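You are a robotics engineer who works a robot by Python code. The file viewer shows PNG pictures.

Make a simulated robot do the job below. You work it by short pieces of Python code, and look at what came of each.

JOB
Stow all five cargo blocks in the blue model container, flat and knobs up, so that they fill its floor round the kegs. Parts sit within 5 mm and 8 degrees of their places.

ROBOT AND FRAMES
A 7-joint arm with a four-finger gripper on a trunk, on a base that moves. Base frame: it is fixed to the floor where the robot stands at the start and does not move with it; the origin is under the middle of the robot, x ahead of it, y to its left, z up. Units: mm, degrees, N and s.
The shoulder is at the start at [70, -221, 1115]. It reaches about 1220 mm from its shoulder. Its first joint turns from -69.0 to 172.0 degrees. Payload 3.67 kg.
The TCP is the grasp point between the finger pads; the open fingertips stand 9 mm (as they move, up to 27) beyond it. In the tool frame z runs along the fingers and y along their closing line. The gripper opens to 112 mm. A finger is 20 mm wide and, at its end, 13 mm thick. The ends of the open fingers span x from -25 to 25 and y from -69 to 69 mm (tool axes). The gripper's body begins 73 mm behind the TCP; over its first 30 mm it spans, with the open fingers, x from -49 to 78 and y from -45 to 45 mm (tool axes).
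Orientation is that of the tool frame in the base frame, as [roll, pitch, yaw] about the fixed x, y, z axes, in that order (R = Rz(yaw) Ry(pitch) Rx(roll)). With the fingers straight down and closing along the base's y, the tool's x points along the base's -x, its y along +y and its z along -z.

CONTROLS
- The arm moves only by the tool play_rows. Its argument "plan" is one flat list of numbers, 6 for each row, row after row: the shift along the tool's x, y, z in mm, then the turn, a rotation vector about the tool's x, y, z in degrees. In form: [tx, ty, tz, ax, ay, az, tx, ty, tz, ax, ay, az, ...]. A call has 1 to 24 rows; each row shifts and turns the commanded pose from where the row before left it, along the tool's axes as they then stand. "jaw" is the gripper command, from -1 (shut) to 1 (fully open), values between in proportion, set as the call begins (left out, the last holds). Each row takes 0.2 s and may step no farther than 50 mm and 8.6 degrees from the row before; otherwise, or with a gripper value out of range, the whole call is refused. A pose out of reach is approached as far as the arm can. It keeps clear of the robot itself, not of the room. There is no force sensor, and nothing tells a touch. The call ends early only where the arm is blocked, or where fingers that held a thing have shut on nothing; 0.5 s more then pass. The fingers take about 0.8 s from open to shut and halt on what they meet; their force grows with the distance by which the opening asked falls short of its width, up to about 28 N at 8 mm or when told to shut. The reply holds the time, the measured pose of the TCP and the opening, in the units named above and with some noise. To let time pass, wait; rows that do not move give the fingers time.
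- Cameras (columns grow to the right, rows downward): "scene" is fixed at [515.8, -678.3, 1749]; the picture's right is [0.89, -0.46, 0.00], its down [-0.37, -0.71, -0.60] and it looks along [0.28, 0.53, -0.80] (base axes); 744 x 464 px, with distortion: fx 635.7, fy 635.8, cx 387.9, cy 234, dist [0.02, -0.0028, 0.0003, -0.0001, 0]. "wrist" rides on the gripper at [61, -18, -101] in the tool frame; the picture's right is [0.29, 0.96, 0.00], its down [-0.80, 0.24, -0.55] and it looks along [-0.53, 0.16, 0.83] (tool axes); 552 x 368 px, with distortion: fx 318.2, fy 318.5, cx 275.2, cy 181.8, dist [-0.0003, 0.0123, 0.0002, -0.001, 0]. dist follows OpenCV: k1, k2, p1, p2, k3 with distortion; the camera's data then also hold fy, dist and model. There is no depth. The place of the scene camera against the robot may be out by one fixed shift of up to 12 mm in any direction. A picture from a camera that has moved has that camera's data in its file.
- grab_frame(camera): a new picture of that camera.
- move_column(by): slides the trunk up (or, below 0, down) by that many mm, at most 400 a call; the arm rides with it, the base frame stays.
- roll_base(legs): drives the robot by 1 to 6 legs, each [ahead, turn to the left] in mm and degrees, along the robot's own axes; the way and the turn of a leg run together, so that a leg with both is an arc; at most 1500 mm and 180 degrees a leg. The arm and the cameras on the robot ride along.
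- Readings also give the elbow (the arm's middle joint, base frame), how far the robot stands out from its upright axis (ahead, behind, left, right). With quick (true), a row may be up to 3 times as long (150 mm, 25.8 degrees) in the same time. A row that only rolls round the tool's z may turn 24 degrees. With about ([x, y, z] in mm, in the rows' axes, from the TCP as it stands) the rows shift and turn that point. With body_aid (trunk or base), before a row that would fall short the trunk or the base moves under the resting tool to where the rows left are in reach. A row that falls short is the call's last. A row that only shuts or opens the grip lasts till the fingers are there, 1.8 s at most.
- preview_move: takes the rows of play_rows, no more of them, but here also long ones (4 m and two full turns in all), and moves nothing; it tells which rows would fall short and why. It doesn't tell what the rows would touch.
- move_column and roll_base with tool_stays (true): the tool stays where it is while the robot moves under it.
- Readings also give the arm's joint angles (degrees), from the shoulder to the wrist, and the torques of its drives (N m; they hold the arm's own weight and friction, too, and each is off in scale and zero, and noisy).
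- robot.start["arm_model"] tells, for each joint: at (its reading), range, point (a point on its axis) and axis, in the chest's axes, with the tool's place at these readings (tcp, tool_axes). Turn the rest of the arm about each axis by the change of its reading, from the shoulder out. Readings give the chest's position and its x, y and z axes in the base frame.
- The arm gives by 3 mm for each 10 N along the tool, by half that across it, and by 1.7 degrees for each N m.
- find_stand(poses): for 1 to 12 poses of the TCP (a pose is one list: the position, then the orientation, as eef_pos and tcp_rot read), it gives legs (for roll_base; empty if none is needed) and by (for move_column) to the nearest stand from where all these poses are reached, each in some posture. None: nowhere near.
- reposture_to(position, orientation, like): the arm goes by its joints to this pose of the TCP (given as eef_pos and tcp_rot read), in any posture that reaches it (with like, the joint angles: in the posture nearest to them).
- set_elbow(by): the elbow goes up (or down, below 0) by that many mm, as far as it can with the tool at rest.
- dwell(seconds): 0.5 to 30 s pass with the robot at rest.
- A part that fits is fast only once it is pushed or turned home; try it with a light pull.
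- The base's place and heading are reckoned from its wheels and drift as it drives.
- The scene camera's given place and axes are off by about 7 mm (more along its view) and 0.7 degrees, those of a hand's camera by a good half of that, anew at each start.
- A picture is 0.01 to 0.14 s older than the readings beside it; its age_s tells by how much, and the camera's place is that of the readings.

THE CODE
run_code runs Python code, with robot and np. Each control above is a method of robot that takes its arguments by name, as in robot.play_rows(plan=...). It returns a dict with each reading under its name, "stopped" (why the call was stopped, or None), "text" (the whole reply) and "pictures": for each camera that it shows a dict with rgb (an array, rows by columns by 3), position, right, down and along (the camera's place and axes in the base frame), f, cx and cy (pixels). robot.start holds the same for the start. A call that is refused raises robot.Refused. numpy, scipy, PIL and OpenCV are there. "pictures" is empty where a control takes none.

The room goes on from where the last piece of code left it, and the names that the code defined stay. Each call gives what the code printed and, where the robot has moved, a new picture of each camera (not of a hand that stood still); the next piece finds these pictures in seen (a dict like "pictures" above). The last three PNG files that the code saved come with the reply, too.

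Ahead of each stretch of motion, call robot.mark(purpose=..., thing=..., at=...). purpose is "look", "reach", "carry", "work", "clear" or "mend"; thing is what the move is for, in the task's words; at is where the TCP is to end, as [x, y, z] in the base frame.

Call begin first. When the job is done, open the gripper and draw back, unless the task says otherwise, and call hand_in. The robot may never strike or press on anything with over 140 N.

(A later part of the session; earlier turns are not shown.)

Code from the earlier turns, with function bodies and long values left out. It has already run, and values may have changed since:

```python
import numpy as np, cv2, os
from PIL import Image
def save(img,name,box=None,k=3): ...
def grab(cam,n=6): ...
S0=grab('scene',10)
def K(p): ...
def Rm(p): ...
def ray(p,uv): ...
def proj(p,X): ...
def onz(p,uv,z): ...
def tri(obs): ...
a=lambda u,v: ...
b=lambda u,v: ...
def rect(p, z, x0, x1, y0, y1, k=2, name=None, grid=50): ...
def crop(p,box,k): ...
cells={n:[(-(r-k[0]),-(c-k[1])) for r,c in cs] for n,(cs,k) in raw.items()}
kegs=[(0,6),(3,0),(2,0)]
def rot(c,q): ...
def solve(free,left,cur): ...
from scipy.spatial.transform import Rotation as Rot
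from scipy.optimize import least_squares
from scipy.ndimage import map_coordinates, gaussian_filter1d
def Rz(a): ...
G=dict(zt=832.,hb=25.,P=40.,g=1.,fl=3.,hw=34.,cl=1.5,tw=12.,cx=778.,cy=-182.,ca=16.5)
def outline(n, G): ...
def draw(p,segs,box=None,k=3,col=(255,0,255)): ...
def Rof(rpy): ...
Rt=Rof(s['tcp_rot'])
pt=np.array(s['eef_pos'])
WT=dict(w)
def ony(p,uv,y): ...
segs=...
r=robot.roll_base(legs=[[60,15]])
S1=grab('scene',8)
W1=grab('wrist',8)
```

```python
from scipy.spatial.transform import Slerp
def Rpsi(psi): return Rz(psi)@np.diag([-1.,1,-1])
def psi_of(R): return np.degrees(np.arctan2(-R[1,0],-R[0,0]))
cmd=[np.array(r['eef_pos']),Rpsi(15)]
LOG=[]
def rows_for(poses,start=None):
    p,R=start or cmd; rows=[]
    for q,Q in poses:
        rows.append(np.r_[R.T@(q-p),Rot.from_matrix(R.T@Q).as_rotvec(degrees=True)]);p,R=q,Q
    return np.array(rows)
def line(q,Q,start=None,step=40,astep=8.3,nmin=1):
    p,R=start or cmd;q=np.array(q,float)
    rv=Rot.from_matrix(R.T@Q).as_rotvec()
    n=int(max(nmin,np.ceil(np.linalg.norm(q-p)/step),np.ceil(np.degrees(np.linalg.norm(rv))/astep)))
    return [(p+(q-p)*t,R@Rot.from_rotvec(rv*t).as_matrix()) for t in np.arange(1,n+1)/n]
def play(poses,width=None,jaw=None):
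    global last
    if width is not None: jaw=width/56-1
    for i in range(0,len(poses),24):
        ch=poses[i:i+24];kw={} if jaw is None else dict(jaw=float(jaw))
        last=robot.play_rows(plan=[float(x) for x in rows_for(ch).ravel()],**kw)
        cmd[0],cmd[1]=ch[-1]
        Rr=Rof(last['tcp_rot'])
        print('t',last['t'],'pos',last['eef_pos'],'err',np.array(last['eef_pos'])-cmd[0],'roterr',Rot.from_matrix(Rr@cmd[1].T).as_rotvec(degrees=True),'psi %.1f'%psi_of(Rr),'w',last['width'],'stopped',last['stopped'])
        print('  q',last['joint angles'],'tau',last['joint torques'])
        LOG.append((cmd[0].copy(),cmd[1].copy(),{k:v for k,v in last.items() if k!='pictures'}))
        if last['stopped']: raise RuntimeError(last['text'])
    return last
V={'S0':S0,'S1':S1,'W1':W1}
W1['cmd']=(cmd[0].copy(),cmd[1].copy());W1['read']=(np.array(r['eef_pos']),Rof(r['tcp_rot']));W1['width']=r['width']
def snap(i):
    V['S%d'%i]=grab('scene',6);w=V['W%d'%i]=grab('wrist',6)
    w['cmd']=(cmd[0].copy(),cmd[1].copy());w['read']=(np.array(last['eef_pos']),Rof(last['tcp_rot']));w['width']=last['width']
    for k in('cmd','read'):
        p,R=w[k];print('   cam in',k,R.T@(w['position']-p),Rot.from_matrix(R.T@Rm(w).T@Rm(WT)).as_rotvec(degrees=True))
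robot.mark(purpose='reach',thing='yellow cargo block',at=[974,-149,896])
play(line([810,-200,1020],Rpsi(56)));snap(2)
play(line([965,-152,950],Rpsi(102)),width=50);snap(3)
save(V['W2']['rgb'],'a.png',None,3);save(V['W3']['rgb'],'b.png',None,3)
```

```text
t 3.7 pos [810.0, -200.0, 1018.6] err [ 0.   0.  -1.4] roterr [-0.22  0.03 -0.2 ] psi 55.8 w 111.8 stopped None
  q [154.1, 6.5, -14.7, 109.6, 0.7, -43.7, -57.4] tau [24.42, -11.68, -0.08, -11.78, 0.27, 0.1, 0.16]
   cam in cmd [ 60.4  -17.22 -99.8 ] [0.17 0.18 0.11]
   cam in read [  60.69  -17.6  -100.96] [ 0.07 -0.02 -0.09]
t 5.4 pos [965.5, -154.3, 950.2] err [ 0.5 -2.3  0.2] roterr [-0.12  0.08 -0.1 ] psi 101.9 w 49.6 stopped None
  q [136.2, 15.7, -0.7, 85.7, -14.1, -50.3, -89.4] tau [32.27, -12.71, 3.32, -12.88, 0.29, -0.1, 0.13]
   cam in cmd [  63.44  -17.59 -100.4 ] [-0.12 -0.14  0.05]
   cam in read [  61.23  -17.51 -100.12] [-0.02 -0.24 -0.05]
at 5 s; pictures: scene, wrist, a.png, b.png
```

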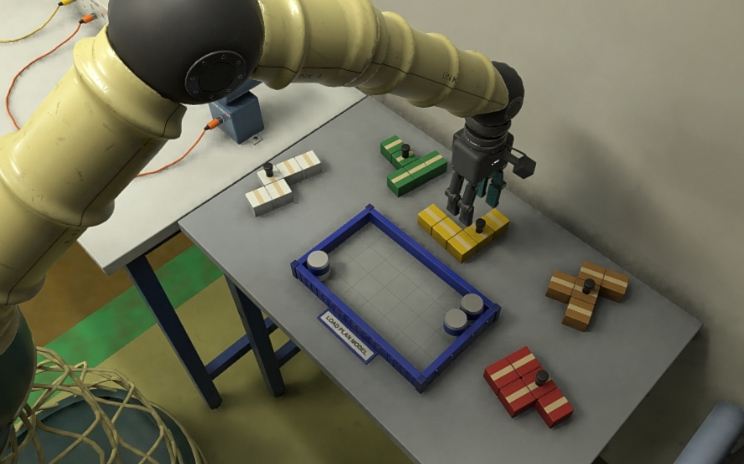

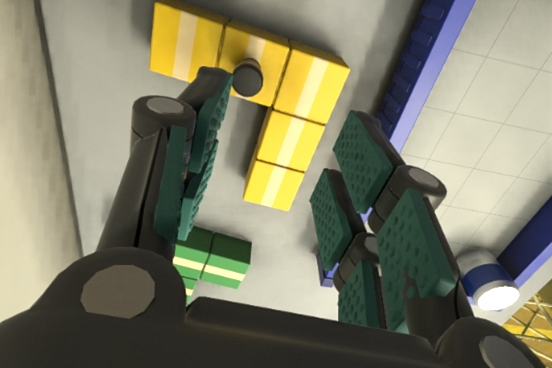

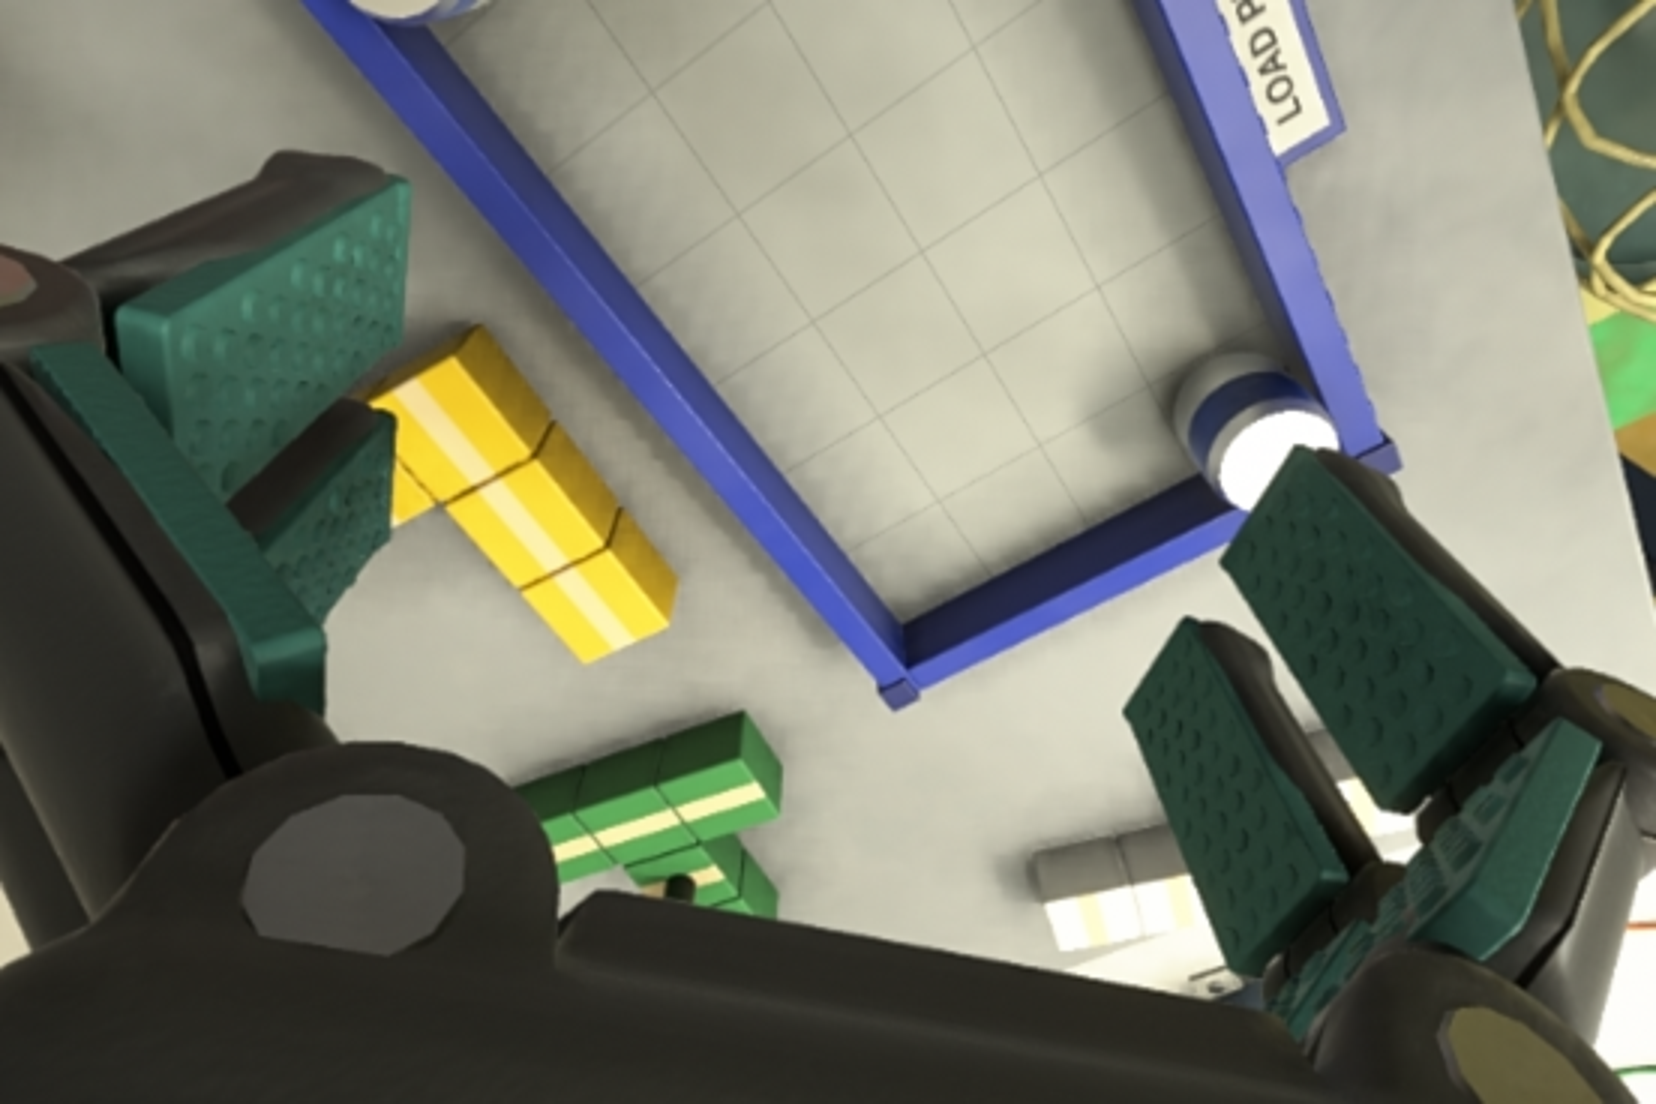

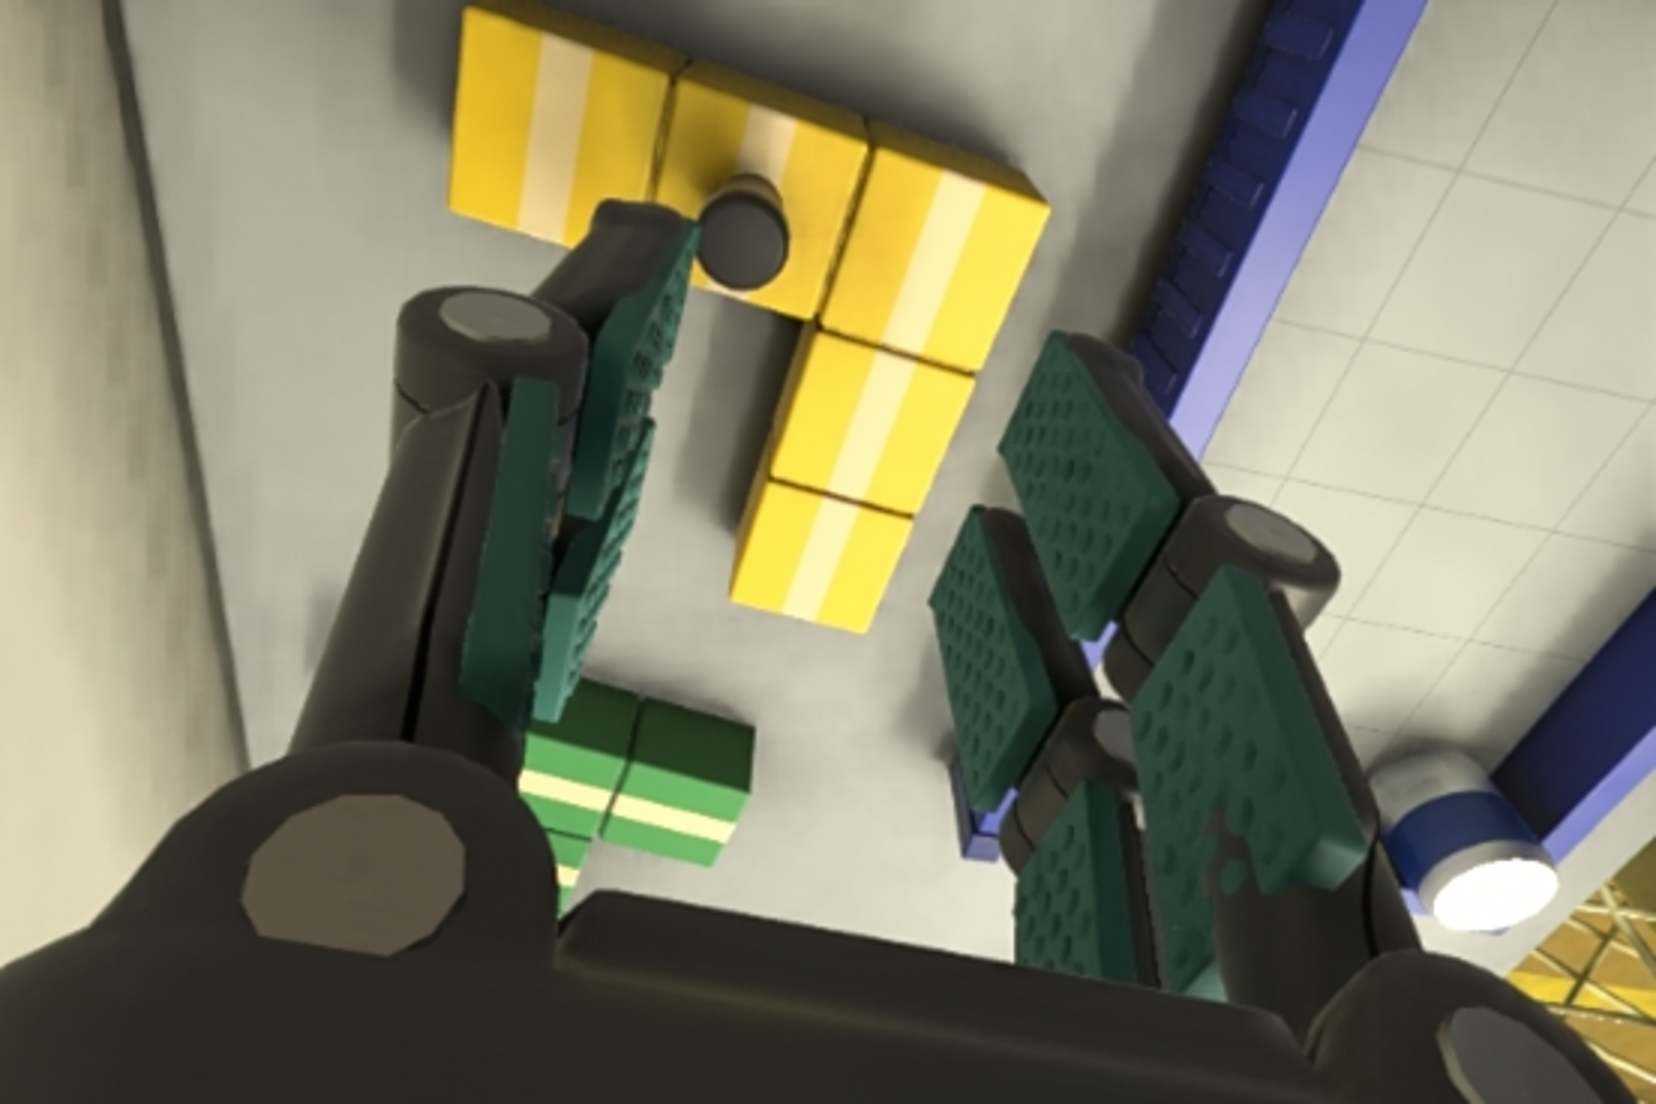

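```python
SH=['one','P','g','hb','fl','hw','cl','tw','sw','kh','kr','nh','nr']
def L(**k):
    v=np.zeros(len(SH))
    for a_,b_ in k.items(): v[SH.index(a_)]=b_
    return v
PAR=dict(one=1.,P=39.5,g=.8,hb=25.,fl=3.,hw=33.,cl=1.5,tw=12.,sw=4.5,kh=48.,kr=16.,nh=24.,nr=8.,zt=832.)
def setpose(o,v):
    for k,x in zip('xyzpqa',v):PAR[o+'.'+k]=float(x)
def getv(o,P=None): P=P or PAR; return np.array([P.get(o+'.'+k,0.) for k in 'xyzpqa'])
OBJ={'C':('C','table')};setpose('C',[780,-183,0,0,0,16.5])
for n in cells: OBJ[n+'0']=(n,'table');setpose(n+'0',[G[n+'0x'],G[n+'0y'],0,0,0,G[n+'0a']])
setpose('S',[0]*6);setpose('W',[0]*6)
stripe=dict(white=1,green=0,yellow=1,red=0,brown=1)  # axis along which the tape runs
Z3=np.array([0,0,1.])
def mk_block(n):
    F=[]
    for c in cells[n]:
        cen=np.array([L(P=c[0]),L(P=c[1]),L()])
        for d in[(1,0),(0,1),(-1,0),(0,-1)]:
            if (c[0]+d[0],c[1]+d[1]) in cells[n]: continue
            d3=np.r_[d,0.];t=np.array([-d[1],d[0],0.])
            for s_ in(-.38,-.3,-.22,.22,.3,.38):
                A=cen+np.outer(d3,L(P=.5,g=-1))+np.outer(t,L(P=s_))
                F.append((A+np.outer(Z3,L(hb=1)),t,d3,'top'));F.append((A,t,d3,'bot'))
        t=np.eye(3)[stripe[n]];d3=np.eye(3)[1-stripe[n]]
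        for sg in(1,-1):
            for s_ in(-.36,-.18,0,.18,.36):
                if c==(0,0) and abs(s_)<.3: continue
                F.append((cen+np.outer(d3*sg,L(sw=1))+np.outer(t,L(P=s_))+np.outer(Z3,L(hb=1,one=.15)),t,d3*sg,'tape'))
    return F
def mk_cont():
    F=[]
    for ax,(na,nb) in enumerate([(4,7),(7,4)]):
        d=np.eye(3)[ax];t=np.eye(3)[1-ax]
        for s_ in [j-nb/2+f for j in range(nb) for f in(.2,.4,.6,.8)]:
            T=np.outer(t,L(P=s_))
            for i in range(1,na): F.append((T+np.outer(d,L(P=i-na/2))+np.outer(Z3,L(fl=1)),t,d,'grid'))
            for sg in(1,-1):
                I=T+np.outer(d*sg,L(P=na/2,cl=1));O=T+np.outer(d*sg,L(P=na/2,cl=1,tw=1))
                F.append((I+np.outer(Z3,L(hw=1)),t,-d*sg,'top'));F.append((I+np.outer(Z3,L(fl=1)),t,-d*sg,'bot'))
                F.append((O+np.outer(Z3,L(hw=1)),t,d*sg,'top'))
    return F
MOD={}
for n in list(cells)+['C']:
    F=mk_cont() if n=='C' else mk_block(n)
    MOD[n]=dict(A=np.array([f[0] for f in F]),t=np.array([f[1] for f in F]),d=np.array([f[2] for f in F]),k=np.array([f[3] for f in F]))
MP=np.array([61.1,-17.6,-100.8]);MR=Rm(WT)   # nominal mount
def toolpose(w,P=None,name=None):
    R=Rm(w).T@MR;p=w['position']-R@MP
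    if name:
        v=getv(name,P);p=p+v[:3];R=Rot.from_rotvec(v[3:],degrees=True).as_matrix()@R
    return p,R
def cam(name,P=None):
    p=V[name];q=dict(p)
    if name[0]=='S':
        v=getv('S',P);pos=p['position']+v[:3];M=Rm(p)@Rot.from_rotvec(v[3:],degrees=True).as_matrix().T
    else:
        v=getv('W',P);tp,tR=toolpose(p,P,name);pos=tp+tR@(MP+v[:3]);M=MR@Rot.from_rotvec(v[3:],degrees=True).as_matrix().T@tR.T
    q['position']=pos;q['right'],q['down'],q['along']=M;return q
def camtool(P=None):
    v=getv('W',P);q=dict(WT);q['position']=MP+v[:3];q['right'],q['down'],q['along']=MR@Rot.from_rotvec(v[3:],degrees=True).as_matrix().T;return q
FL=np.diag([-1.,1,-1])
def opose(o,name=None,P=None):
    P=P or PAR;v=getv(o,P);mode=OBJ[o][1]
    R=Rot.from_rotvec([v[3],v[4],0],degrees=True).as_matrix()@Rz(v[5]);p=v[:3].copy()
    if mode in('table','free'):p[2]+=P['zt']
    elif mode=='floor':p[2]+=P['zt']+P['fl']
    elif mode=='hand':  # v: knob top in an upright hand frame
        wn='W'+name[1:];tp,tR=toolpose(V[wn],P,wn);H=tR@FL
        p=p-R@Z3*(P['hb']+P['nh']);p=tp+H@p;R=H@R
    return p,R
def shv(P=None): P=P or PAR; return np.array([P[k] for k in SH])
def boxes(n):
    P=PAR;p=P['P']
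    if n=='C':
        a_,b_=2*p+P['cl'],3.5*p+P['cl'];t=P['tw'];h=P['hw']
        B=[([a_,-b_-t,0],[a_+t,b_+t,h]),([-a_-t,-b_-t,0],[-a_,b_+t,h]),([-a_,b_,0],[a_,b_+t,h]),([-a_,-b_-t,0],[a_,-b_,h])]
        for i,j in kegs: c=np.array([(i-1.5)*p,(j-3)*p,0]);B.append((c-[19,19,0],c+[19,19,P['kh']]))
        return B
    h=p/2-P['g']
    return [([c[0]*p-h,c[1]*p-h,0],[c[0]*p+h,c[1]*p+h,P['hb']]) for c in cells[n]]+[([-9,-9,P['hb']],[9,9,P['hb']+P['nh']+1])]
def hit(X,C,B):
    D=C-X;D=np.where(np.abs(D)<1e-9,1e-9,D);o=np.zeros(len(X),bool)
    for lo,hi in B:
        t0=(np.array(lo)-X)/D;t1=(np.array(hi)-X)/D
        o|=np.maximum(np.minimum(t0,t1).max(1),0)<np.minimum(np.maximum(t0,t1).min(1),1)
    return o
body=np.zeros((368,552),np.uint8)
cv2.fillPoly(body,[(np.array([(0,940),(110,880),(200,770),(380,720),(520,780),(590,870),(1280,990),(1400,925),(1560,980),(1656,1060),(1656,1104),(0,1104)])/3).astype(np.int32)],1)
gopen=body.copy()
for pl in([(0,225),(70,235),(270,130),(430,160),(415,560),(345,640),(350,760),(0,950)],[(1295,425),(1400,450),(1570,645),(1656,670),(1656,1104),(1230,1010),(1105,715)]):
    cv2.fillPoly(gopen,[(np.array(pl)/3).astype(np.int32)],1)
STATE={}
def occl(name,X):
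    c=cam(name);o=np.zeros(len(X),bool)
    for ob in STATE[name[1:]]:
        p,R=opose(ob,name);o|=hit((X-p)@R,(c['position']-p)@R,boxes(OBJ[ob][0]))
    wn='W'+name[1:]
    uv=proj(c,X);H_,W_=c['rgb'].shape[:2]
    o|=(uv[:,0]<5)|(uv[:,1]<5)|(uv[:,0]>W_-6)|(uv[:,1]>H_-6)|((X-c['position'])@c['along']<20)
    if wn in V:
        tp,tR=toolpose(V[wn],None,wn);h=V[wn]['width']/2;B=[]
        if h<50 or name[0]=='S':
            for x0,x1,y0,y1,z0,z1 in[(-27,27,h-1,h+16,-20,29),(-29,29,h-2,h+26,-45,-5),(-29,29,min(h,15),max(h+26,42),-75,-45)]:
                B+=[([x0,y0,z0],[x1,y1,z1]),([x0,-y1,z0],[x1,-y0,z1])]
        if name[0]=='S':B+=[([-50,-48,-260],[50,48,-70]),([40,-45,-135],[90,10,-80])]
        else:
            ij=np.clip(np.nan_to_num(uv),0,[W_-1,H_-1]).astype(int);o|=(gopen if h>=50 else body)[ij[:,1],ij[:,0]]>0
        o|=hit((X-tp)@tR,(c['position']-tp)@tR,B)
    if name in MASK:
        ij=np.clip(np.nan_to_num(uv),0,[W_-1,H_-1]).astype(int);o|=MASK[name][ij[:,1],ij[:,0]]>0
    return o
MASK={}
def iscol(n,c):
    r_,g_,b_=(c+3).T
    return {'C':(b_>1.3*r_)&(b_>1.25*g_),'red':r_>1.6*g_,'green':(g_>1.25*r_)&(g_>1.25*b_),'yellow':(r_>1.7*b_)&(g_>1.5*b_)&(g_>.68*r_),'brown':(r_>1.6*b_)&(r_>1.15*g_)&(r_<1.8*g_),'white':(g_>60)&(np.abs(r_/g_-1)<.12)}[n]
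OBS={}
def measure(name,rng=3.,objs=None):
    c=cam(name);img=c['rgb'].astype(float)
    for ob in objs or STATE[name[1:]]:
        n=OBJ[ob][0];m=MOD[n];p,R=opose(ob,name)
        X=(m['A']@shv())@R.T+p;T=m['t']@R.T;D=m['d']@R.T;k=m['k']
        front=((c['position']-X)*D).sum(1)>0
        uv=proj(c,X);tt=proj(c,X+T)-uv;tt/=np.linalg.norm(tt,axis=1)[:,None];nn=np.c_[-tt[:,1],tt[:,0]]
        nn*=np.sign(((proj(c,X+D)-uv)*nn).sum(1))[:,None]
        side=np.abs(((proj(c,X+Z3*20)-uv)*nn).sum(1))
        mm=np.linalg.norm(X-c['position'],axis=1)[:,None]/c['f']
        ok=~occl(name,X+D*.3+Z3*.5)
        ok&=~((k=='bot')&(~front|(side<4)|occl(name,X+D*3*mm+Z3*.5)))
        ok&=~((k=='top')&front&(side<3.))
        ok&=~((k=='grid')&(occl(name,X+D*4*mm+Z3)|occl(name,X-D*4*mm+Z3)))
        ok&=~((k!='bot')&occl(name,X-D*2.5*mm+Z3*.5))
        idx=np.where(ok)[0]
        if len(idx)==0: OBS.pop((name,ob),None);continue
        ss=np.arange(-rng-4,rng+4.01,.25)
        pts=uv[idx,None,None]+nn[idx,None,None]*ss[None,:,None,None]+tt[idx,None,None]*np.array([-1.5,-.75,0,.75,1.5])[None,None,:,None]*(.6 if name[0]=='S' else 1)
        prof=np.stack([map_coordinates(img[...,ch],[pts[...,1],pts[...,0]],order=3,mode='nearest').mean(2) for ch in range(3)],-1)
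        g1=np.linalg.norm(gaussian_filter1d(prof,2.4,axis=1,order=1),axis=2)*4
        g2=np.gradient(gaussian_filter1d(prof.mean(2),3.2,axis=1,order=1),axis=1)*16
        out=[]
        for a_,i in enumerate(idx):
            g=g2[a_] if k[i]=='grid' else g1[a_]
            pk=[j for j in range(16,len(ss)-16) if g[j]>g[j-1] and g[j]>=g[j+1] and g[j]>(.9 if k[i]=='grid' else 5)]
            if k[i] in('top','bot'): pk=[j for j in pk if iscol(n,prof[a_,j-8])]
            if k[i]=='tape': pk=[j for j in pk if iscol(n,prof[a_,j+8]) and prof[a_,j-8,0]>90]
            if k[i]=='grid': pk=[j for j in pk if g1[a_,j-10:j+10].max()<20 and prof[a_,j].min()>70]
            if not pk: continue
            j=max(pk,key=lambda j:g[j]*np.exp(-.5*(ss[j]/rng)**2))
            s_=ss[j]+.25*.5*(g[j-1]-g[j+1])/(g[j-1]-2*g[j]+g[j+1])
            wgt={'grid':1.,'tape':1.,'top':.6 if front[i] else 1.,'bot':.5}[k[i]]
            out.append((i,*(uv[i]+nn[i]*s_),*nn[i],wgt))
        if out: OBS[(name,ob)]=np.array(out)
        else: OBS.pop((name,ob),None)
def resid(key,P=None,c=None):
    name,ob=key;o=OBS[key];p,R=opose(ob,name,P)
    X=(MOD[OBJ[ob][0]]['A'][o[:,0].astype(int)]@shv(P))@R.T+p
    return ((proj(c or cam(name,P),X)-o[:,1:3])*o[:,3:5]).sum(1)
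PTS=[]
def prior(k):
    o,_,c=k.partition('.')
    if o=='S':return 10 if c in'xyz' else .7
    if o=='W':return 3 if c in'xyz' else .4
    if c and o[0]=='W':return VS[0] if c in'xyz' else VS[1]
VS=[.3,.08]
EXTRA=[]
def fit(keys,views,objs=None,pts=False,verbose=True):
    ks=[k for k in OBS if k[0] in views and(objs is None or k[1] in objs)]
    pr=[(i,prior(k)) for i,k in enumerate(keys) if prior(k)]
    def f(x):
        P=dict(PAR);P.update(zip(keys,x));cs={v:cam(v,P) for v in views};out=[]
        for k in ks:
            e=resid(k,P,cs[k[0]])/.35;out.append(np.sign(e)*np.sqrt(np.log1p(e*e))*OBS[k][:,5]*.6)
        if pts:
            for name,ob,A,uv in PTS:
                p,R=opose(ob,name,P);out.append(proj(cam(name,P),p+R@(A@shv(P)))[0]-uv)
        out+=[e(P) for e in EXTRA]
        out.append(np.array([x[i]/s_ for i,s_ in pr]));return np.concatenate(out)
    x0=np.array([PAR.get(k,0.) for k in keys])
    res=least_squares(lambda d:f(x0+d),np.zeros(len(keys)),x_scale='jac',max_nfev=30,method='lm' if False else 'trf')
    PAR.update(zip(keys,map(float,x0+res.x)))
    sd=np.sqrt(np.diag(np.linalg.pinv(res.jac.T@res.jac)));SD.update(zip(keys,sd))
    if verbose:
        print(' '.join('%s/%s:%d,%.2f'%(*k,len(OBS[k]),np.median(np.abs(resid(k)))) for k in ks))
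        print({k:round(PAR[k],2) for k in keys if'.'not in k})
        for o in dict.fromkeys(k.split('.')[0] for k in keys if'.'in k): print(o,getv(o),'sd',getv(o,SD))
SD={'_':0}
def kk(o,c='xyzpqa'): return [o+'.'+x for x in c]
def overlay(name,box=None,k=3):
    c=cam(name);box=box or(0,0,c['rgb'].shape[1],c['rgb'].shape[0]);im=crop(c,box,k).copy()
    for key in OBS:
        if key[0]!=name: continue
        e=resid(key);o=OBS[key];uv=(o[:,1:3]+o[:,3:5]*e[:,None]-box[:2]+.5)*k-.5
        for (u,v),ee in zip(uv,e): cv2.circle(im,(int(u*16),int(v*16)),24,(0,255,255) if abs(ee)<.6 else(255,0,255),-1,cv2.LINE_AA,4)
    return im
for i in '0123': STATE[i]=['C']+[n+'0' for n in cells]
def gp(u,v): return np.array([L(P=u),L(P=v),L(fl=1)])
def bp(u,v,su,sv): return np.array([L(P=u+su*.5,g=-su),L(P=v+sv*.5,g=-sv),L(hb=1)])
w3=lambda u,v:np.array([u,v])/3-.5; s6=lambda u,v:np.array([280+u/6-.5,190+v/6-.5])
PTS=[('W1','C',gp(-1,-2.5),w3(535,388)),('W1','C',gp(-1,1.5),w3(913,481)),('W1','C',gp(1,2.5),w3(947,646)),('W1','C',gp(1,-1.5),w3(607,571)),
('W2','C',gp(1,2.5),w3(940,502)),('W2','C',gp(1,-1.5),w3(654,95)),('W2','C',gp(-1,-.5),w3(975,45)),('W2','C',gp(-1,1.5),w3(1100,287)),
('W3','yellow0',bp(1,0,1,-1),w3(466,6)),('W3','yellow0',bp(-1,0,-1,-1),w3(1050,207)),('W3','yellow0',bp(-1,2,-1,1),w3(866,634)),
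('W2','yellow0',bp(-1,2,1,1),w3(587,664)),('W2','yellow0',bp(-1,0,-1,-1),w3(452,354)),('W1','yellow0',bp(-1,2,1,1),w3(814,855)),
('S0','C',gp(-1,-2.5),s6(838,946)),('S0','C',gp(1,2.5),s6(539,336)),('S0','C',gp(-1,1.5),s6(431,580)),('S0','C',gp(1,-.5),s6(826,581)),
('S0','yellow0',bp(1,0,1,-1),s6(1379,187)),('S0','yellow0',bp(-1,2,1,1),s6(919,81)),('S0','yellow0',bp(-1,0,-1,-1),s6(1094,396))]
fit(kk('S')+kk('W')+kk('C','xya')+kk('yellow0','xya')+['zt','P'],[],pts=True)
for name,ob,A,uv in PTS:
    p,R=opose(ob,name);print(name,ob,proj(cam(name),p+R@(A@shv()))[0]-uv)
```

```text
{'zt': 822.23, 'P': 40.12}
S [ 0.89 -3.63  3.52 -0.37 -0.06 -0.49] sd [7.25 7.34 7.62 0.41 0.41 0.35]
W [ 0.79  0.82  0.29  0.08  0.09 -0.19] sd [2.01 1.79 2.94 0.28 0.25 0.27]
C [ 792.83 -189.27    0.      0.      0.     16.67] sd [1.26 1.39 0.   0.   0.   0.36]
yellow0 [ 983.97 -158.71    0.      0.      0.     11.35] sd [1.47 1.41 0.   0.   0.   0.36]
W1 C [0.15 0.78]
W1 C [0.45 0.14]
W1 C [-1.63 -1.4 ]
W1 C [ 0.07 -0.48]
W2 C [0.5  0.06]
W2 C [ 0.   -0.65]
W2 C [-0.31  0.85]
W2 C [-0.28  0.07]
W3 yellow0 [-0.43  0.08]
W3 yellow0 [ 0.42 -0.31]
W3 yellow0 [0.03 0.35]
W2 yellow0 [-0.15  0.52]
W2 yellow0 [ 0.56 -0.61]
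W1 yellow0 [0.81 0.42]
S0 C [-0.16 -0.46]
S0 C [-0.6   0.34]
S0 C [-0.25 -0.02]
S0 C [0.15 0.17]
S0 yellow0 [0.61 0.19]
S0 yellow0 [0.14 0.23]
S0 yellow0 [ 0.18 -0.38]
at 5 s; pictures: none, as the robot has not moved
```

```python
for n in cells:
    if n!='yellow':
        X=onz(cam('S0'),proj(S0,[G[n+'0x'],G[n+'0y'],857]),PAR['zt']+25)[0];PAR[n+'0.x'],PAR[n+'0.y']=X[:2]
views=['S0','W1','W2','W3']
base=kk('S')+kk('W')+kk('C','xya')+sum([kk(n+'0','xya') for n in cells],[])+['zt','P','g','hb','fl','hw','cl','tw','sw']
import time;t0=time.time()
for it,rg in enumerate([3,2.5,1.5]):
    for v in views: measure(v,rg)
    fit(base+sum([kk(v) for v in views[1:]],[]),views,verbose=it==2)
print(time.time()-t0)
Image.fromarray(overlay('S0',(230,120,650,440),4)).save('a.png');Image.fromarray(overlay('W2')).save('b.png');Image.fromarray(overlay('W3')).save('c.png')
```

```text
S0/C:351,0.11 S0/white0:119,0.07 S0/green0:142,0.08 S0/yellow0:147,0.12 S0/red0:111,0.09 S0/brown0:122,0.11 W1/C:323,0.10 W1/green0:84,0.19 W1/yellow0:96,0.12 W2/C:251,0.10 W2/white0:48,0.30 W2/green0:91,0.14 W2/yellow0:83,0.14 W3/C:72,0.17 W3/green0:21,0.46 W3/yellow0:116,0.09
{'zt': 819.98, 'P': 39.97, 'g': 0.95, 'hb': 28.73, 'fl': 7.58, 'hw': 34.5, 'cl': 0.3, 'tw': 11.75, 'sw': 4.74}
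S [ 1.65 -3.69  3.55 -0.17  0.22 -0.98] sd [3.23 3.   3.81 0.09 0.1  0.24]
W [ 1.89  0.09  0.38 -0.15 -0.11  0.05] sd [1.19 1.17 2.88 0.07 0.08 0.24]
C [ 792.86 -189.73    0.      0.      0.     16.21] sd [0.79 0.75 0.   0.   0.   0.24]
white0 [708.17 143.38   0.     0.     0.     1.21] sd [0.84 0.91 0.   0.   0.   0.34]
green0 [958.82  62.58   0.     0.     0.     6.37] sd [0.95 0.96 0.   0.   0.   0.3 ]
yellow0 [ 984.31 -159.53    0.      0.      0.     10.88] sd [1.06 1.09 0.   0.   0.   0.25]
red0 [ 905.26 -442.81    0.      0.      0.      0.23] sd [1.86 1.66 0.   0.   0.   0.33]
brown0 [1070.24 -349.43    0.      0.      0.     36.16] sd [1.82 1.75 0.   0.   0.   0.34]
W1 [ 0.16  0.15 -0.11 -0.01  0.04  0.04] sd [0.29 0.29 0.27 0.06 0.06 0.06]
W2 [-0.2  -0.34  0.42  0.1  -0.02 -0.01] sd [0.26 0.25 0.23 0.06 0.06 0.05]
W3 [ 0.04  0.19 -0.32 -0.03 -0.04 -0.03] sd [0.29 0.29 0.26 0.07 0.07 0.06]
9.10085153579712
at 5 s; pictures: a.png, b.png, c.png
```

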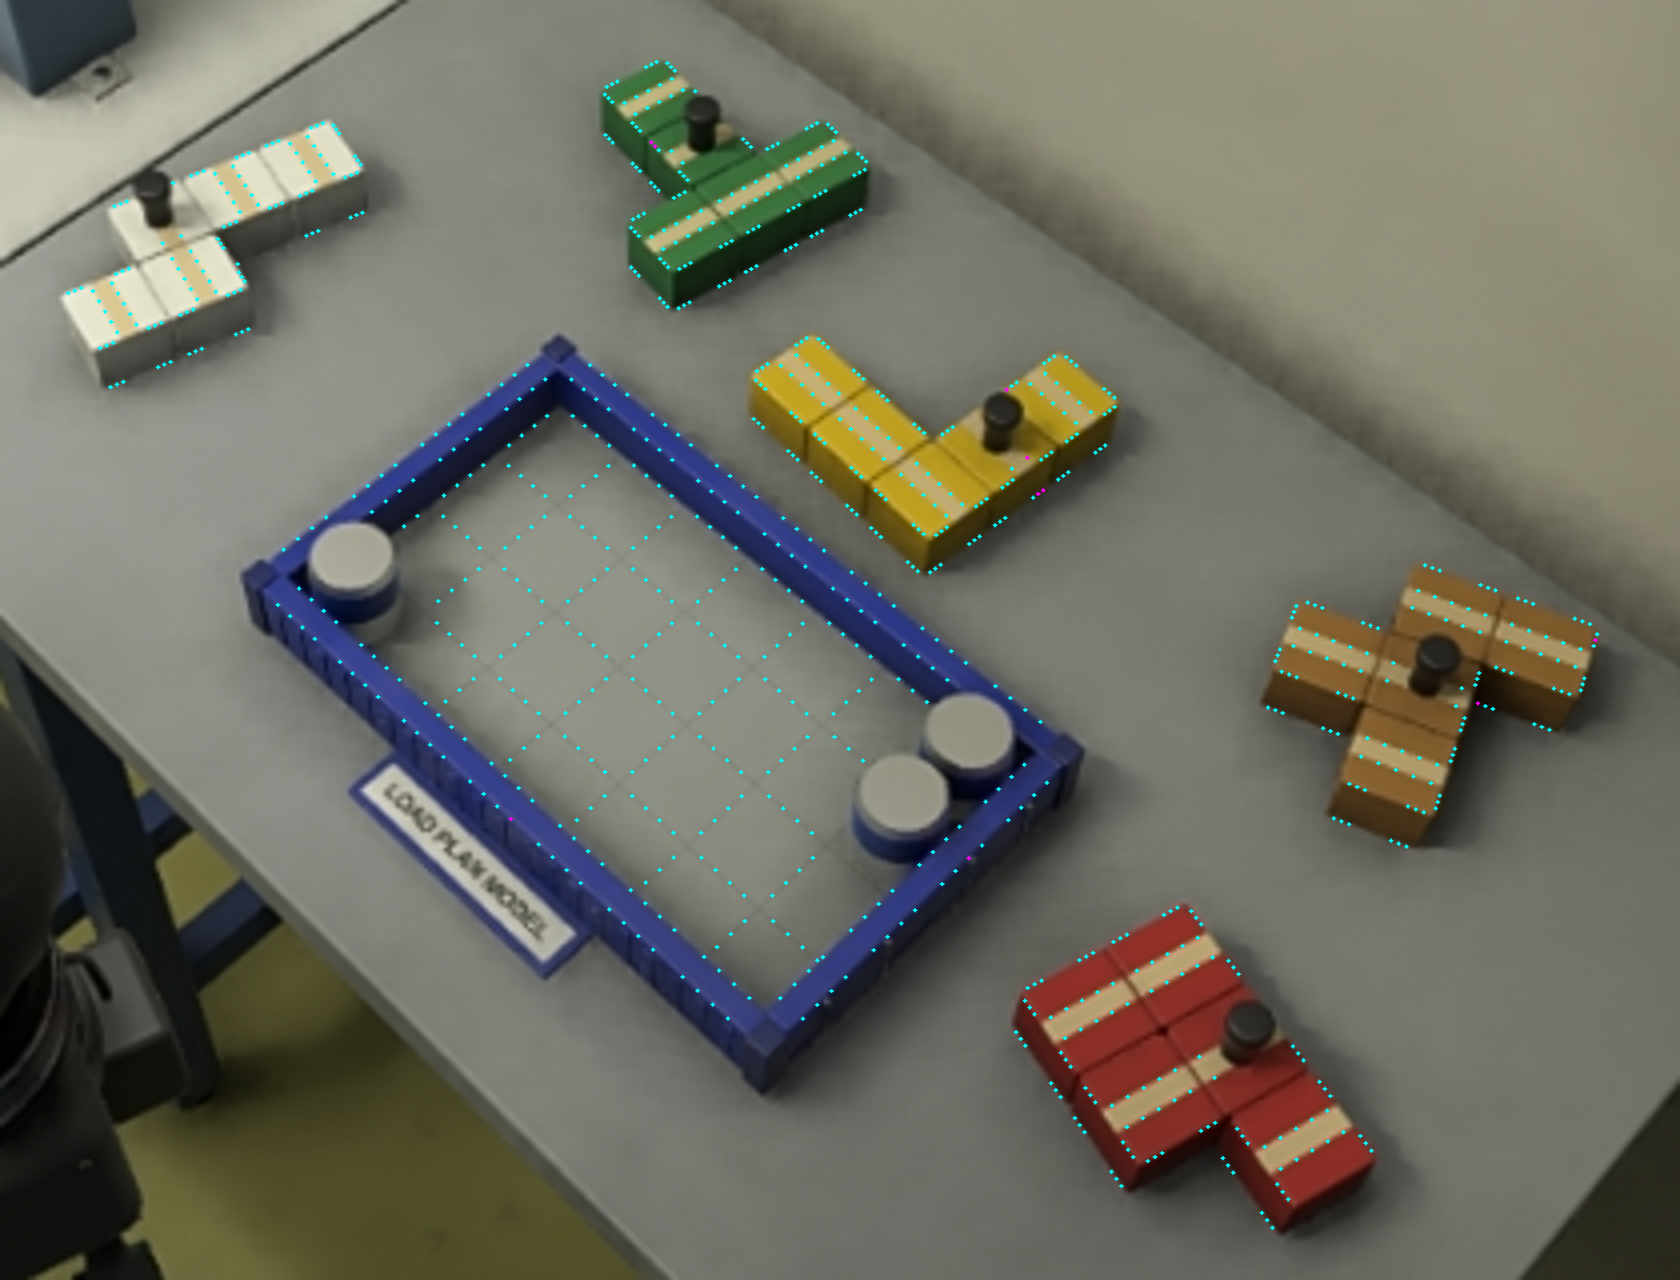

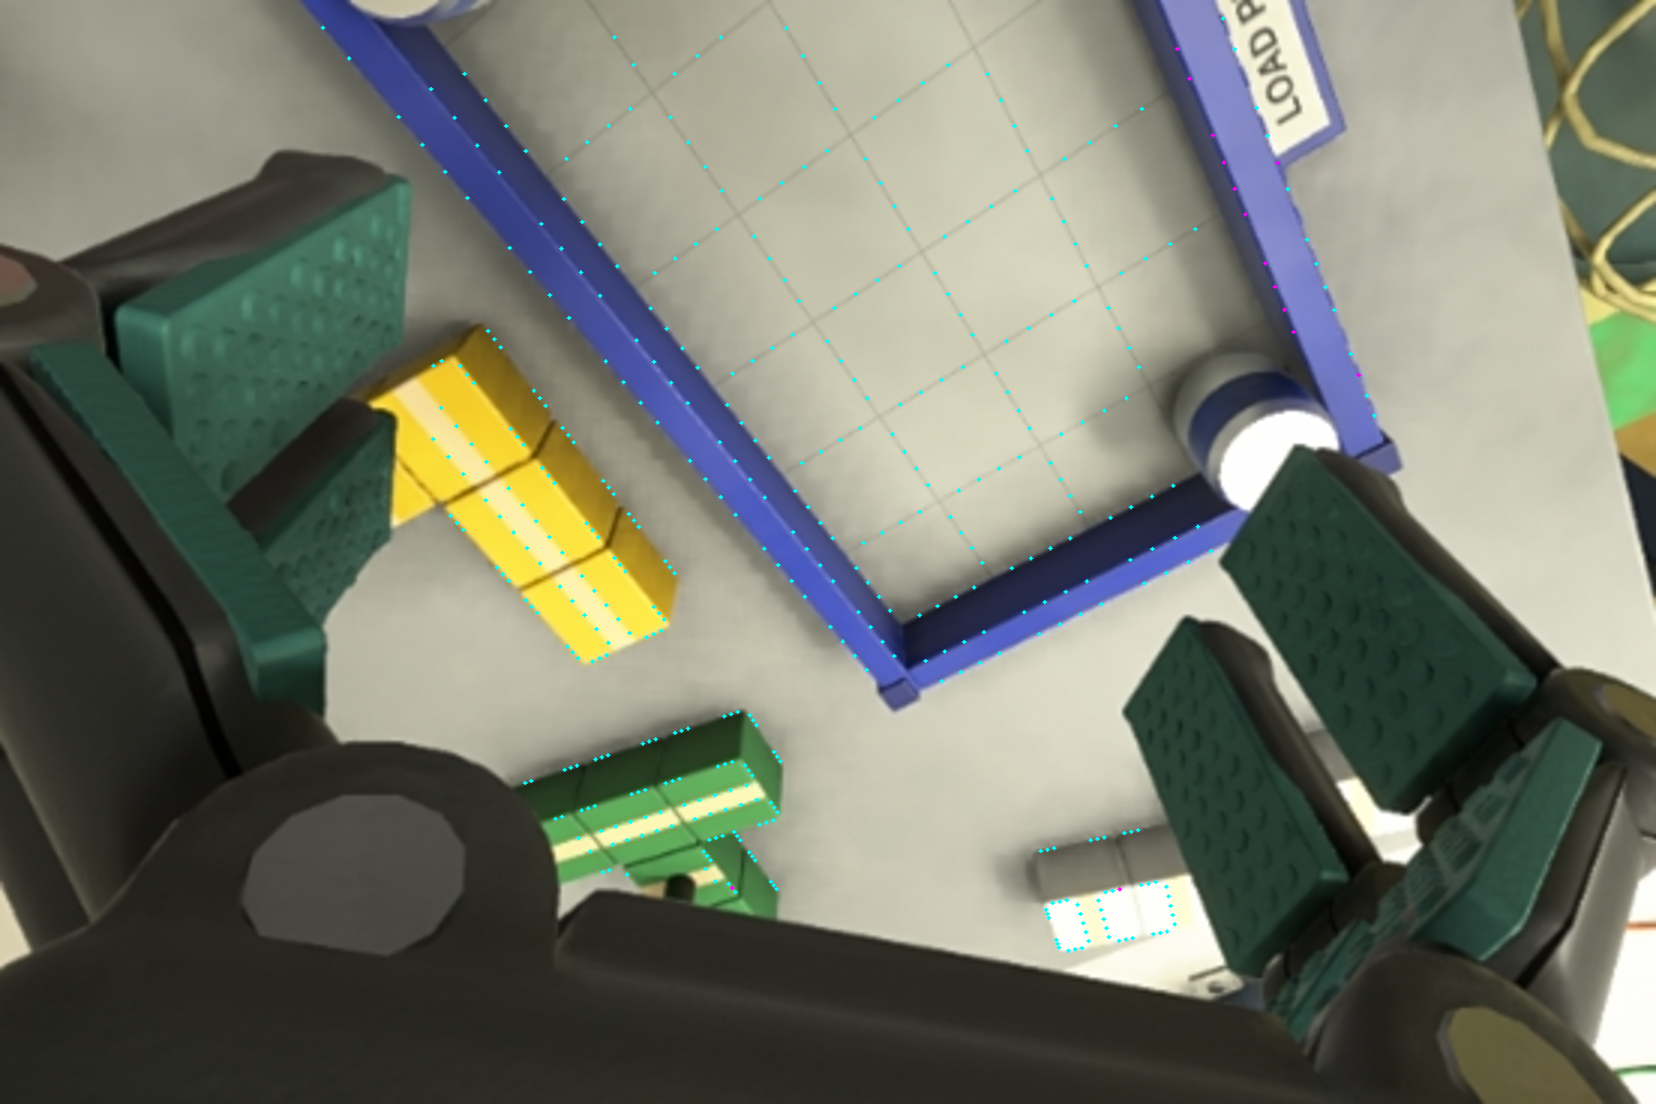

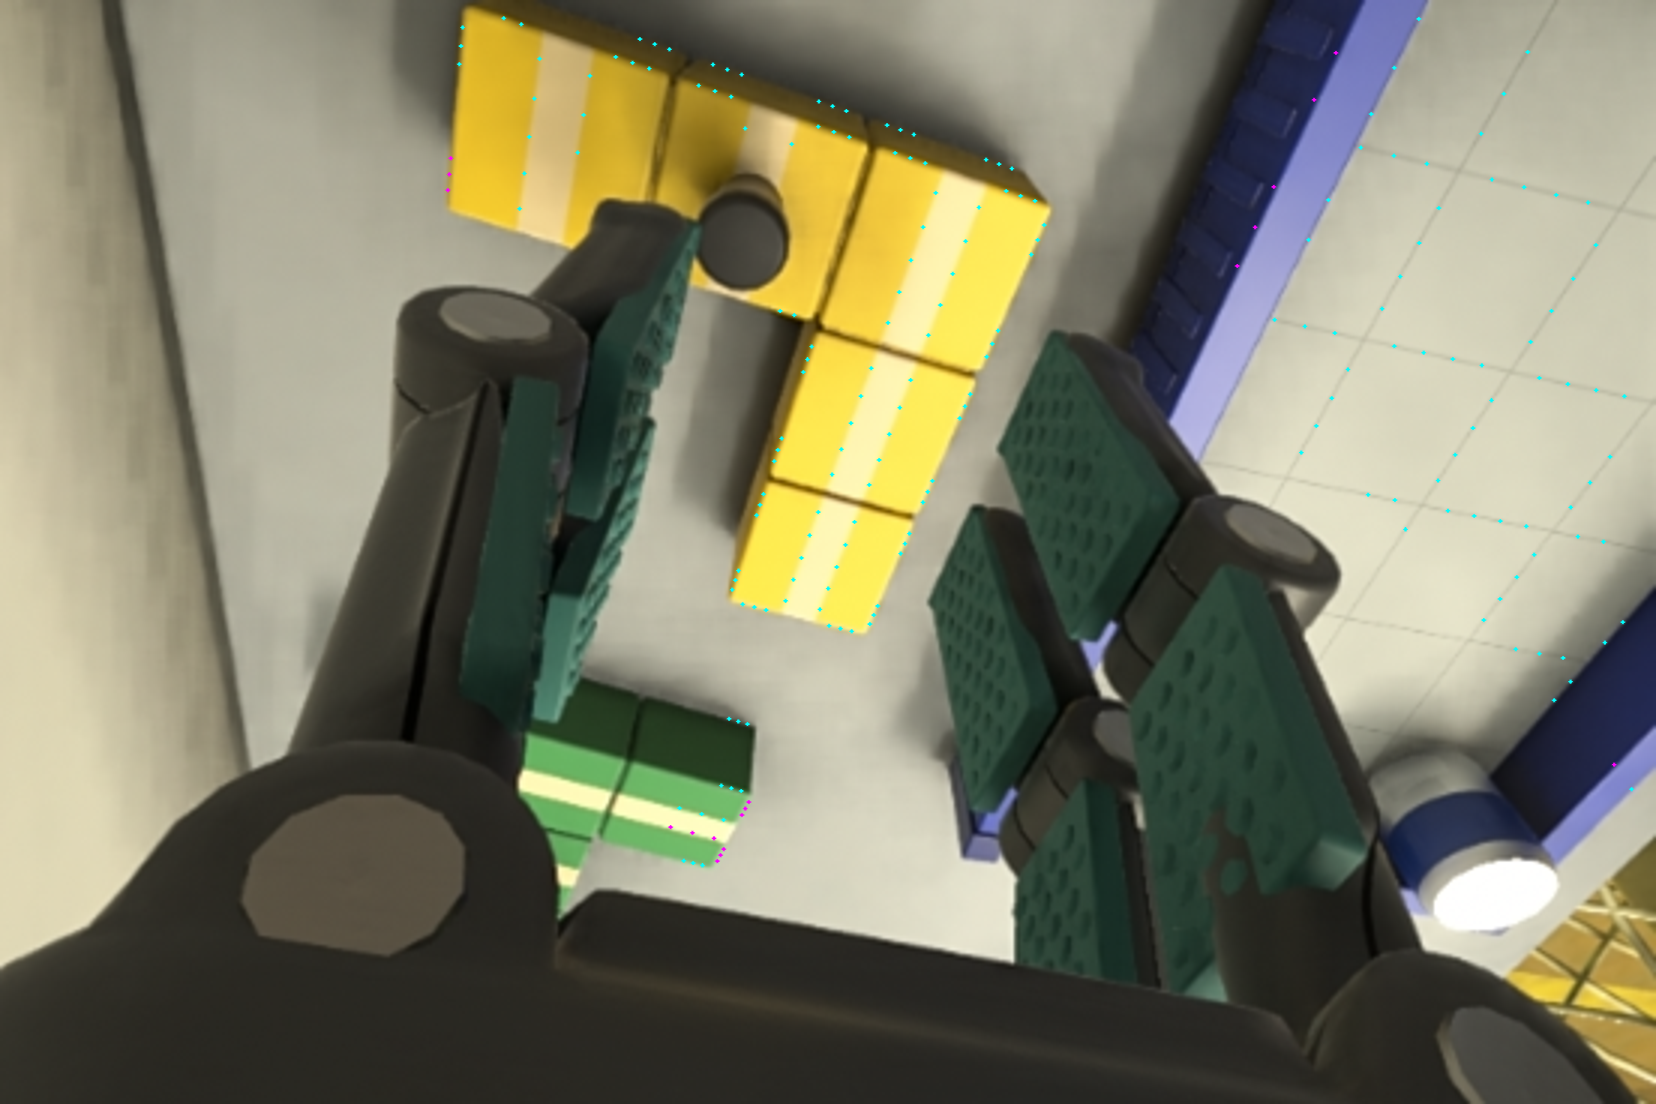

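```python
ct=camtool()
print(ony(ct,w3(np.array([408,402,394,390]),np.array([182,345,415,540])).T,-56))
print(ony(ct,np.array([(1298,446),(1222,565),(1185,619),(1124,712)])/3-.5,56))
print(ony(ct,np.array([(1055,332),(999,448),(977,507),(929,603),(1162,500),(1070,637)])/3-.5,24.8))
print(onz(ct,np.array([(700,226),(660,380),(654,425)])/3-.5,24))
print('knob',tri([(cam('W3'),w3(741,243)),(cam('W1'),w3(615,877)),(cam('S0'),s6(1205,193))]))
print('keg',tri([(cam('W3'),w3(1495,893)),(cam('W1'),w3(1084,533)),(cam('S0'),s6(227,412))]))
def circ(c,r_,n=36):
    t=np.linspace(0,2*np.pi,n+1);C=np.array(c)+np.c_[r_*np.cos(t),r_*np.sin(t),0*t];return list(zip(C[:-1],C[1:]))
p,R=opose('yellow0');top=p+Z3*PAR['hb']
sg=circ(top,6)+circ(top+Z3*25,8)+circ(top+Z3*19,8)
ims=[]
for v in('W3','W1','S0'):
    c=cam(v);u=proj(c,top+Z3*12)[0].astype(int);h=30 if v=='W3' else 15
    ims.append(np.vstack([draw(c,sg,(u[0]-h,u[1]-h,u[0]+h,u[1]+h),240//h),crop(c,(u[0]-h,u[1]-h,u[0]+h,u[1]+h),240//h)]))
Image.fromarray(np.hstack(ims)).save('a.png')
pc,Rc=opose('C');sg=[]
for i,j in kegs:
    c0=pc+Rc@[(i-1.5)*40,(j-3)*40,0];print(c0);sg+=circ(c0+Z3*PAR['fl'],19)+circ(c0+Z3*30,19)+circ(c0+Z3*50,17)
Image.fromarray(draw(cam('W1'),sg,(110,60,410,280),5)).save('b.png')
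```

```text
[[ 23.9  -56.    14.91]
 [  2.86 -56.    15.78]
 [ -6.61 -56.    14.17]
 [-27.9  -56.    15.21]]
[[ 25.99  56.     6.81]
 [  6.96  56.     6.7 ]
 [ -3.18  56.     7.16]
 [-22.33  56.     7.45]]
[[ 27.26  24.8   19.6 ]
 [  8.54  24.8   21.07]
 [ -0.63  24.8   19.28]
 [-20.64  24.8   21.31]
 [ 28.82  24.8  -25.76]
 [ 10.1   24.8  -23.42]]
[[ 25.99 -23.09  24.  ]
 [  3.61 -23.9   24.  ]
 [ -3.53 -23.38  24.  ]]
knob (array([ 984.37, -159.66,  873.52]), [array([ 0., -0.]), array([0.1, 0.2]), array([0. , 0.2])])
keg (array([702.42, -91.79, 871.  ]), [array([-0.3,  0.8]), array([-0.1, -0.3]), array([0.2, 0.2])])
[701.75 -91.25 819.98]
[ 883.97 -288.21  819.98]
[ 845.56 -299.38  819.98]
at 5 s; pictures: a.png, b.png
```

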